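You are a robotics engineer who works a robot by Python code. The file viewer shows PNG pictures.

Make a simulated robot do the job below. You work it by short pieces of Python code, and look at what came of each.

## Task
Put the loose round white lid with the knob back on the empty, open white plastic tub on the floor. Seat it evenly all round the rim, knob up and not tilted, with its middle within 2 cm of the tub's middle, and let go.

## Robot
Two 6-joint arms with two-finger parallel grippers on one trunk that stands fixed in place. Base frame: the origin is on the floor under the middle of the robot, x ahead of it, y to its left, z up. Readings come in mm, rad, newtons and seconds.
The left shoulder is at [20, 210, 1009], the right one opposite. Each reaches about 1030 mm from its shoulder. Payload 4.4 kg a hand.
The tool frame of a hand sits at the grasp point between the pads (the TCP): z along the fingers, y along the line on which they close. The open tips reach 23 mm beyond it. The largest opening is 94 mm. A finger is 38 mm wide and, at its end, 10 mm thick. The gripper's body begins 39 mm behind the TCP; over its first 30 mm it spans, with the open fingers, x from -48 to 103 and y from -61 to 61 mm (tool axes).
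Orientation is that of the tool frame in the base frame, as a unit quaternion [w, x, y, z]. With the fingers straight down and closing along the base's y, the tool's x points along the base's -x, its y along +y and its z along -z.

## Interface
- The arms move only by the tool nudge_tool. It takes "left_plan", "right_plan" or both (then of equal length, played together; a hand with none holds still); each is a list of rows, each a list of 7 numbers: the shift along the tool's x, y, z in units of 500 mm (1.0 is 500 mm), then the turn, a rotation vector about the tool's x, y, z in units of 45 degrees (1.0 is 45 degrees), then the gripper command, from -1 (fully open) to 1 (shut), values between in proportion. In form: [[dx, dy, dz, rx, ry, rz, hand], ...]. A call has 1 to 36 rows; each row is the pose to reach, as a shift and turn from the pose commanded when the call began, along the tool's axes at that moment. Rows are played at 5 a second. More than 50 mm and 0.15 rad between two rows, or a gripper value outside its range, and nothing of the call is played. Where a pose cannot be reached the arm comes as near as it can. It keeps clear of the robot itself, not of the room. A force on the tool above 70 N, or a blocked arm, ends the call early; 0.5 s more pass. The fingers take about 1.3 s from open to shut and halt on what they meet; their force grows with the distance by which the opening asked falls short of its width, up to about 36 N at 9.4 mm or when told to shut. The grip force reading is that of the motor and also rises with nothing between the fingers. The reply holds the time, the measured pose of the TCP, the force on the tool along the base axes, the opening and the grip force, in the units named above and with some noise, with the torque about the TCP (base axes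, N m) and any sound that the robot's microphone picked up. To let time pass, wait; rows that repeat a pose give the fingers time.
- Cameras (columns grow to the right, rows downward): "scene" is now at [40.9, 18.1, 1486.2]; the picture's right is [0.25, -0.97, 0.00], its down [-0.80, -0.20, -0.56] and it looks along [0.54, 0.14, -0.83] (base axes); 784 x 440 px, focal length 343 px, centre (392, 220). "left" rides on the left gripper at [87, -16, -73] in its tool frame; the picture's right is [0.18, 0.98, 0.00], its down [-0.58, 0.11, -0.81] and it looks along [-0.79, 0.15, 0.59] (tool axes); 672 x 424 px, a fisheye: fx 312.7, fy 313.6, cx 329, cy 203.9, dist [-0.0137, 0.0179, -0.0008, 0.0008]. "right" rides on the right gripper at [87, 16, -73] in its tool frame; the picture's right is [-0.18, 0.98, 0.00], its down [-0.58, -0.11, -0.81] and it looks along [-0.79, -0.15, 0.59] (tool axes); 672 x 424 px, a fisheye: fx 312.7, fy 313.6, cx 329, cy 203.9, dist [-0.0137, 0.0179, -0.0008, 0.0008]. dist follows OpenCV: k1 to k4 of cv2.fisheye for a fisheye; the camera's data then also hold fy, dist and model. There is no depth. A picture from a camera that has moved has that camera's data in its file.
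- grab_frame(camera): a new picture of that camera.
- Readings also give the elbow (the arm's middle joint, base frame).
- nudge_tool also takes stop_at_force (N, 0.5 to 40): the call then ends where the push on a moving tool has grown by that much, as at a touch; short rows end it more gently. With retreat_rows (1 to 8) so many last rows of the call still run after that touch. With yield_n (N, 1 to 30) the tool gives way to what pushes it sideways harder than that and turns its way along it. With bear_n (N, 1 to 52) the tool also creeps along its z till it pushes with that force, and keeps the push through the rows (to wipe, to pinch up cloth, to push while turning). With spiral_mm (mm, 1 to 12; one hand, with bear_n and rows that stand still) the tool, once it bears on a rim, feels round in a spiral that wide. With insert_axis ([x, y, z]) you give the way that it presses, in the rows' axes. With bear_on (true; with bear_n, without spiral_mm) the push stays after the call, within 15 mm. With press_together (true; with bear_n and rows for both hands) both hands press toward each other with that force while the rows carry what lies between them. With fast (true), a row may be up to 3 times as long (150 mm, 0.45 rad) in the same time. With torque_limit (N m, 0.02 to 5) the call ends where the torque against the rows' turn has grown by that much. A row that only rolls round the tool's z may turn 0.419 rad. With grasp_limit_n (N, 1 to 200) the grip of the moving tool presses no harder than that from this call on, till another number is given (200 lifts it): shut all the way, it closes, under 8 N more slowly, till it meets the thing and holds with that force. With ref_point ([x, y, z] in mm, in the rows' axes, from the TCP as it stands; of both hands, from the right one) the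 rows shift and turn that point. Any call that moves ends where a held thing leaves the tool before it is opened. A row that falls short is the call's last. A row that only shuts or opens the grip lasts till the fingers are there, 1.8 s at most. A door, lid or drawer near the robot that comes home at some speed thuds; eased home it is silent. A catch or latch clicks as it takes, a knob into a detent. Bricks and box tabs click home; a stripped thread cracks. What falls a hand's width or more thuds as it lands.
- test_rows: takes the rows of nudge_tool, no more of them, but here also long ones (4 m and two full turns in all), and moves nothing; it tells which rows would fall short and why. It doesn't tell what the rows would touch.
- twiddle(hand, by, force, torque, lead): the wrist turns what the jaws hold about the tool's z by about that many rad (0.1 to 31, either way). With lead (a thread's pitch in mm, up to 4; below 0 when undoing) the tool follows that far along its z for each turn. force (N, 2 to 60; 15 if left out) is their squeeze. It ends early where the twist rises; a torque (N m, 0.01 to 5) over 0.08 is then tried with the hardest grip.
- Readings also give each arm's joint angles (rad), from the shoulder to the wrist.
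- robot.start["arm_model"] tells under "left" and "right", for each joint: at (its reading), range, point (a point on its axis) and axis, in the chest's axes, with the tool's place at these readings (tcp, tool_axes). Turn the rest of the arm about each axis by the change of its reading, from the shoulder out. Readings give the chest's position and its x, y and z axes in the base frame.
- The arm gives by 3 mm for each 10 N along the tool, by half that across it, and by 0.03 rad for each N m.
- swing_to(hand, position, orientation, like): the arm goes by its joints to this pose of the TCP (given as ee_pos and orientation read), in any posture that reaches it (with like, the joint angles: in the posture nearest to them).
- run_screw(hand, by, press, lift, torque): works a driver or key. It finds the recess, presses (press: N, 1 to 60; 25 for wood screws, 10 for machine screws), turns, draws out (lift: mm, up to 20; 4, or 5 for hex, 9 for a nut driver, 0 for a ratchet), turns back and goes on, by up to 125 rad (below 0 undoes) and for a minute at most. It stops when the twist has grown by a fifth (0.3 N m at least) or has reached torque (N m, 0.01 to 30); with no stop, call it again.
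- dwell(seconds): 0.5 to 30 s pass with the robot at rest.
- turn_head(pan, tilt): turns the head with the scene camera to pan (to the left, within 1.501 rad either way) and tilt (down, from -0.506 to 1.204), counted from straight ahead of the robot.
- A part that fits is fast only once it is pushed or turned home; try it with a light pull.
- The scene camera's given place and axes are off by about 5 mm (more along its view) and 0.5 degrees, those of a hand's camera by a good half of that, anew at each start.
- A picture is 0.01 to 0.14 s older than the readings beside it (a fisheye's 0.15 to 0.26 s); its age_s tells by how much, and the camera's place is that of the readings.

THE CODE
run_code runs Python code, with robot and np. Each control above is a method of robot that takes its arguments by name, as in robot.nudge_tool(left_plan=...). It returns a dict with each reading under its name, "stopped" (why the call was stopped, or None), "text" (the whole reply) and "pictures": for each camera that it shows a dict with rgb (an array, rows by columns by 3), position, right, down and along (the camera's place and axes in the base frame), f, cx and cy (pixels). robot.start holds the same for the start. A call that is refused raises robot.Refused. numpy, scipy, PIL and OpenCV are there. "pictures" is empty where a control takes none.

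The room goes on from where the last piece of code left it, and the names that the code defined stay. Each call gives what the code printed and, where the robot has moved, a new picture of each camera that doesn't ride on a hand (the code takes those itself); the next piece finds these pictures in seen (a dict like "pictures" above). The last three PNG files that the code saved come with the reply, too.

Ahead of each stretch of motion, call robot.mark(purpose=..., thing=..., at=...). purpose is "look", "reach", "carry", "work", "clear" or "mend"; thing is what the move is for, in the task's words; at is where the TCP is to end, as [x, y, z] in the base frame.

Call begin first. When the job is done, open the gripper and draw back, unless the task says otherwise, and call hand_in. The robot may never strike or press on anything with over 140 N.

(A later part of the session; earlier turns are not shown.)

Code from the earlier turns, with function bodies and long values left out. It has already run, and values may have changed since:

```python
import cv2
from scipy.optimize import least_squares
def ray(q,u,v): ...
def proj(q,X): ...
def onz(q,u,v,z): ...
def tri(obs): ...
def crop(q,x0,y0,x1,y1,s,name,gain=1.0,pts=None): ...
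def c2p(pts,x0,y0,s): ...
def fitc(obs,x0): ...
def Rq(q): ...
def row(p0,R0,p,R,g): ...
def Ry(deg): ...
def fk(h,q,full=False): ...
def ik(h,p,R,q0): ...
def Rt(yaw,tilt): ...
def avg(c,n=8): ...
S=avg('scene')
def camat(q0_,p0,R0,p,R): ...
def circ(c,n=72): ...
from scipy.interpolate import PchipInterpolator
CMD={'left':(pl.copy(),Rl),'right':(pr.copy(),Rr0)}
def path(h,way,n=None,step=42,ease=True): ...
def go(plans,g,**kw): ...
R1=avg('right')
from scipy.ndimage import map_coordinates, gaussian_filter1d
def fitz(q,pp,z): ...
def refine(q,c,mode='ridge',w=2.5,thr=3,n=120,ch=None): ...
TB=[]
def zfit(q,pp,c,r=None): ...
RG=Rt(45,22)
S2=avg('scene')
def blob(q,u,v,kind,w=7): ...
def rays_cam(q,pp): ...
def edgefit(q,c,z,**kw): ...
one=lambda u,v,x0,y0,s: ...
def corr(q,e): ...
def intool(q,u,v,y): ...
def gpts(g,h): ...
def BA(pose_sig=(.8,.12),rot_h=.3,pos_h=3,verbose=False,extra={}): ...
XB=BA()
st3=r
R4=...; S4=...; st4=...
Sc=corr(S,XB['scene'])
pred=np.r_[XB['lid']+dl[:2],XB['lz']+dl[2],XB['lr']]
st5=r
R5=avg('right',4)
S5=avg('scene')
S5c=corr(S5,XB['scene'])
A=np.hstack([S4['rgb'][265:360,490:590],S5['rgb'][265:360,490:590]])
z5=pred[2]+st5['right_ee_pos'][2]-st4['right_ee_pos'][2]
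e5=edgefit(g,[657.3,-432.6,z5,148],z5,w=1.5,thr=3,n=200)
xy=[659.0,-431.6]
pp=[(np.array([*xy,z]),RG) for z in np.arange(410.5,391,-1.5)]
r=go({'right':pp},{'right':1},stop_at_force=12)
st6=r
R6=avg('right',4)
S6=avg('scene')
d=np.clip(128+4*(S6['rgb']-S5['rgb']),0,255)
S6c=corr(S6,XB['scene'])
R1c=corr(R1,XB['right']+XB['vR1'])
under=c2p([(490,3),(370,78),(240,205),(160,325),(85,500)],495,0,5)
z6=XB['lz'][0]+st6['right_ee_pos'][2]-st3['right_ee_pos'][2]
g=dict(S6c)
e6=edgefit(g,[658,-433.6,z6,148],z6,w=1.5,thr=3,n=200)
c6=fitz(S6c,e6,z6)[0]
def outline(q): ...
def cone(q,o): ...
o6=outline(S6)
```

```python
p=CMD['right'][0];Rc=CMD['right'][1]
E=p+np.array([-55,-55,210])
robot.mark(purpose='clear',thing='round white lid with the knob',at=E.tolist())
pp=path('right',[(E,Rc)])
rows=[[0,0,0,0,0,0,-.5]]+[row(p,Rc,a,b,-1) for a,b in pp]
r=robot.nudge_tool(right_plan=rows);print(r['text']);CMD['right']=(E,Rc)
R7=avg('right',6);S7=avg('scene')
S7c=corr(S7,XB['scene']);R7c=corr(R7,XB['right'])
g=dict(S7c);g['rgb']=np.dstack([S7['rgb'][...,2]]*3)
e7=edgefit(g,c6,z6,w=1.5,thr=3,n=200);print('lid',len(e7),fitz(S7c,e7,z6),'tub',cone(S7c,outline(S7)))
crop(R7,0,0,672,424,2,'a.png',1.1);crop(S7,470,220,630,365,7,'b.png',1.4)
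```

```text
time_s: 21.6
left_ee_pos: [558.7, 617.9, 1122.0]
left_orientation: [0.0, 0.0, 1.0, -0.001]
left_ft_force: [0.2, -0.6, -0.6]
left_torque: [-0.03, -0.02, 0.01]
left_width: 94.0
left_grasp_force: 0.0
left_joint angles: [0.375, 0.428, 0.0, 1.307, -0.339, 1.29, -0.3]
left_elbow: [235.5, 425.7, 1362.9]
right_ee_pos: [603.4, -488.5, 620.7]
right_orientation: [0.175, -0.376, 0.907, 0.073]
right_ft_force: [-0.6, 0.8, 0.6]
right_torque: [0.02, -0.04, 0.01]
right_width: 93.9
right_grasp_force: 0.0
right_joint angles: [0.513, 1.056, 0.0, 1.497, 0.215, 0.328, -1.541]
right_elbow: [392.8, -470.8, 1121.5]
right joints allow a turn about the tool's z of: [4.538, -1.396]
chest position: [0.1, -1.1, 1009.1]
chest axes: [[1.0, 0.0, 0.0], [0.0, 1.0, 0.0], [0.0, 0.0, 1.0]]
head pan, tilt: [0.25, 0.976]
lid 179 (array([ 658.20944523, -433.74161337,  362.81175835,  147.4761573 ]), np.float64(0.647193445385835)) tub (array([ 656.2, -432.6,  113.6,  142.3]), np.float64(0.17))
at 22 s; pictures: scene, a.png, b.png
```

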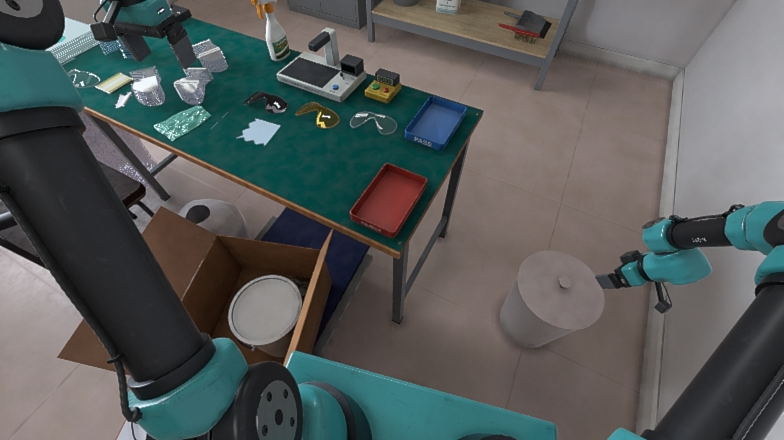

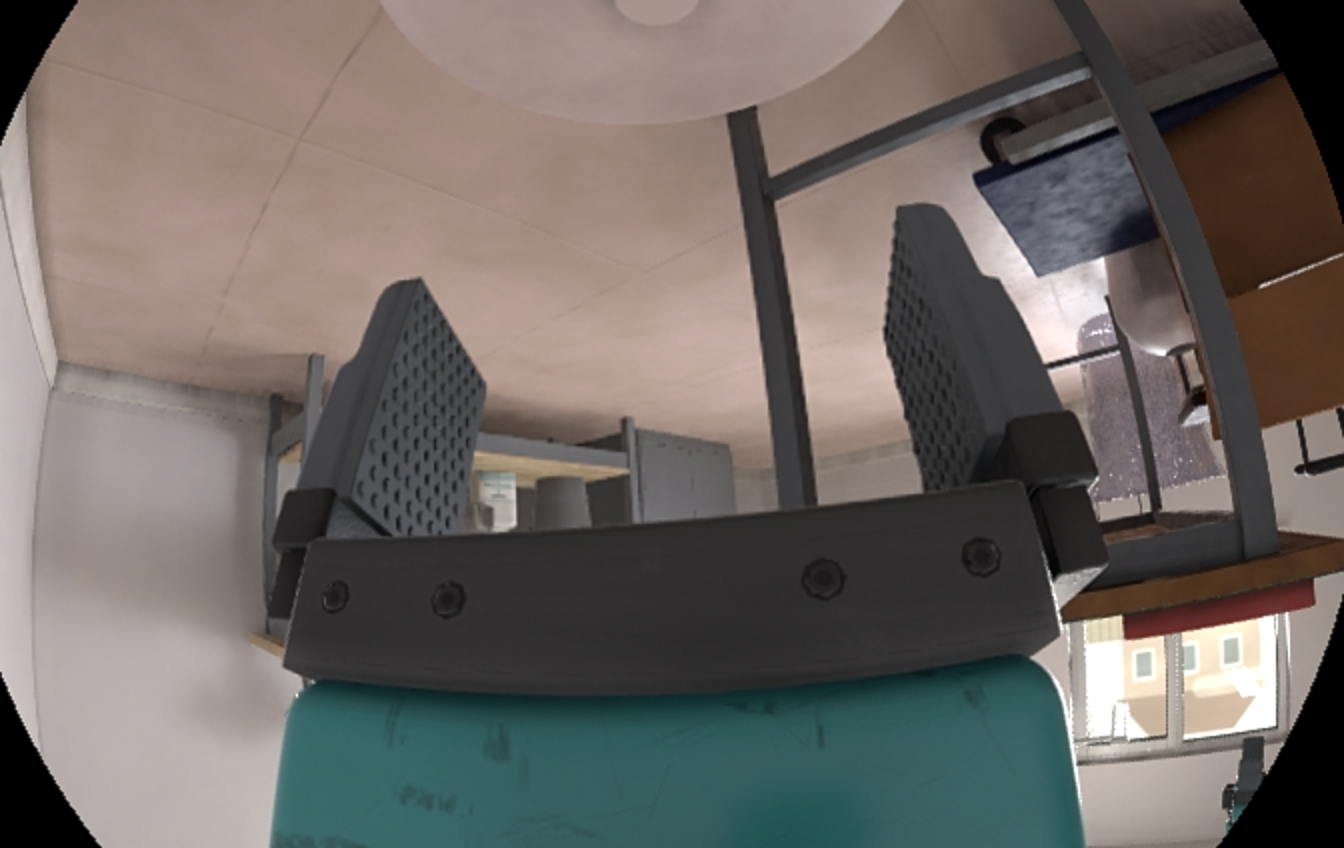

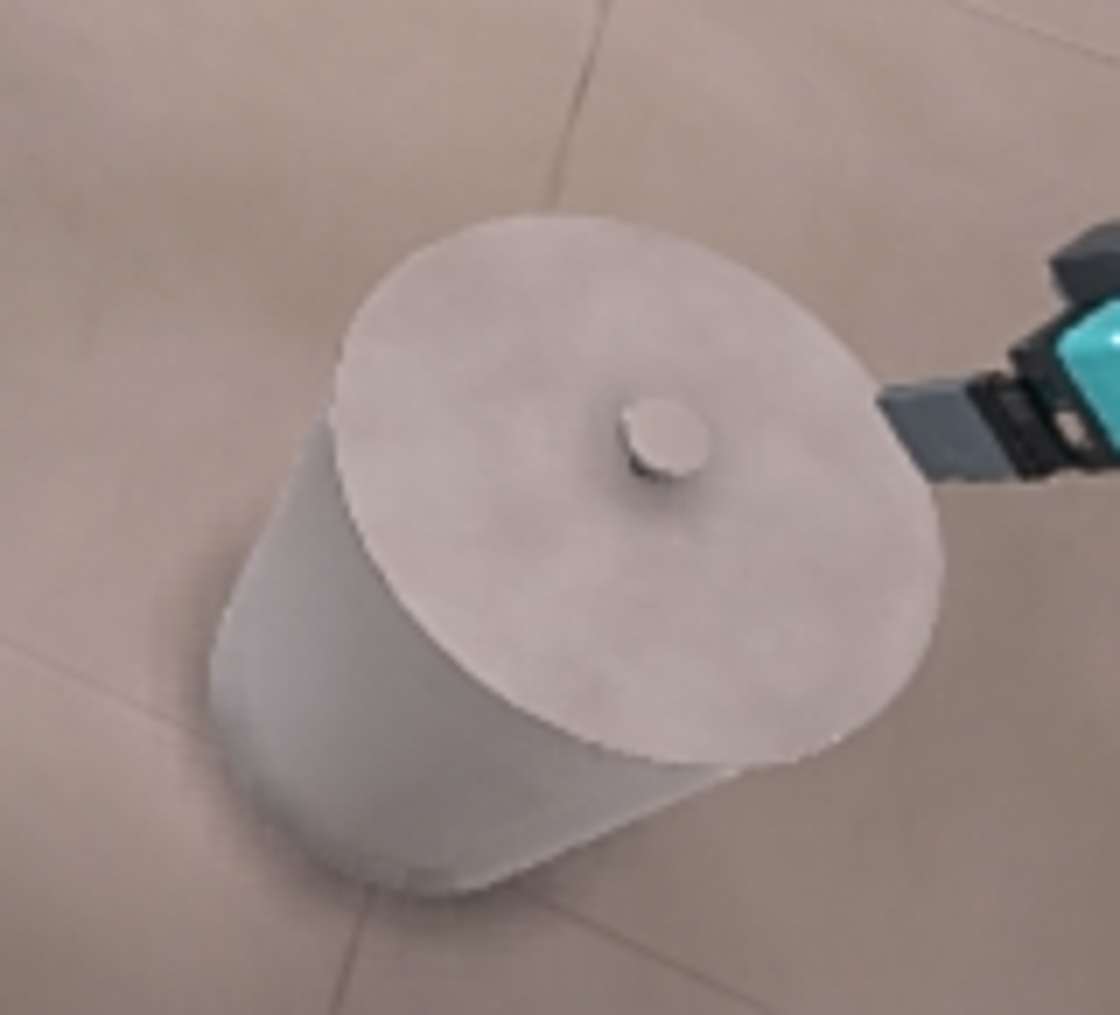

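```python
def tiltfit(q,e,z):
    D=np.array([ray(q,u,v) for u,v in e])
    def f(x):
        n=np.array([x[3],x[4],1]);c=np.array([x[0],x[1],z]);t=((c-q['position'])@n)/(D@n)
        return np.linalg.norm(q['position']+D*t[:,None]-c,axis=1)-x[2]
    s=least_squares(f,[658,-433,146,0,0],loss='soft_l1');return s.x[:3].round(1),np.degrees(s.x[3:]).round(2)
print('lid',tiltfit(S7c,e7,z6),'bare rim',tiltfit(Sc,TB[0][1],359))
print('knob',onz(S7c,*one(668,437,470,220,7),z6+42.6))
```

```text
lid (array([ 658.3, -433.8,  147.8]), array([ 0.31, -0.11])) bare rim (array([ 652.8, -428.6,  141.1]), array([ 0.  , -0.03]))
knob [ 658.03427419 -433.95789041  405.41175835]
at 22 s; pictures: none, as the robot has not moved
```

Request:
hand_in()

```text
Handed in.
```

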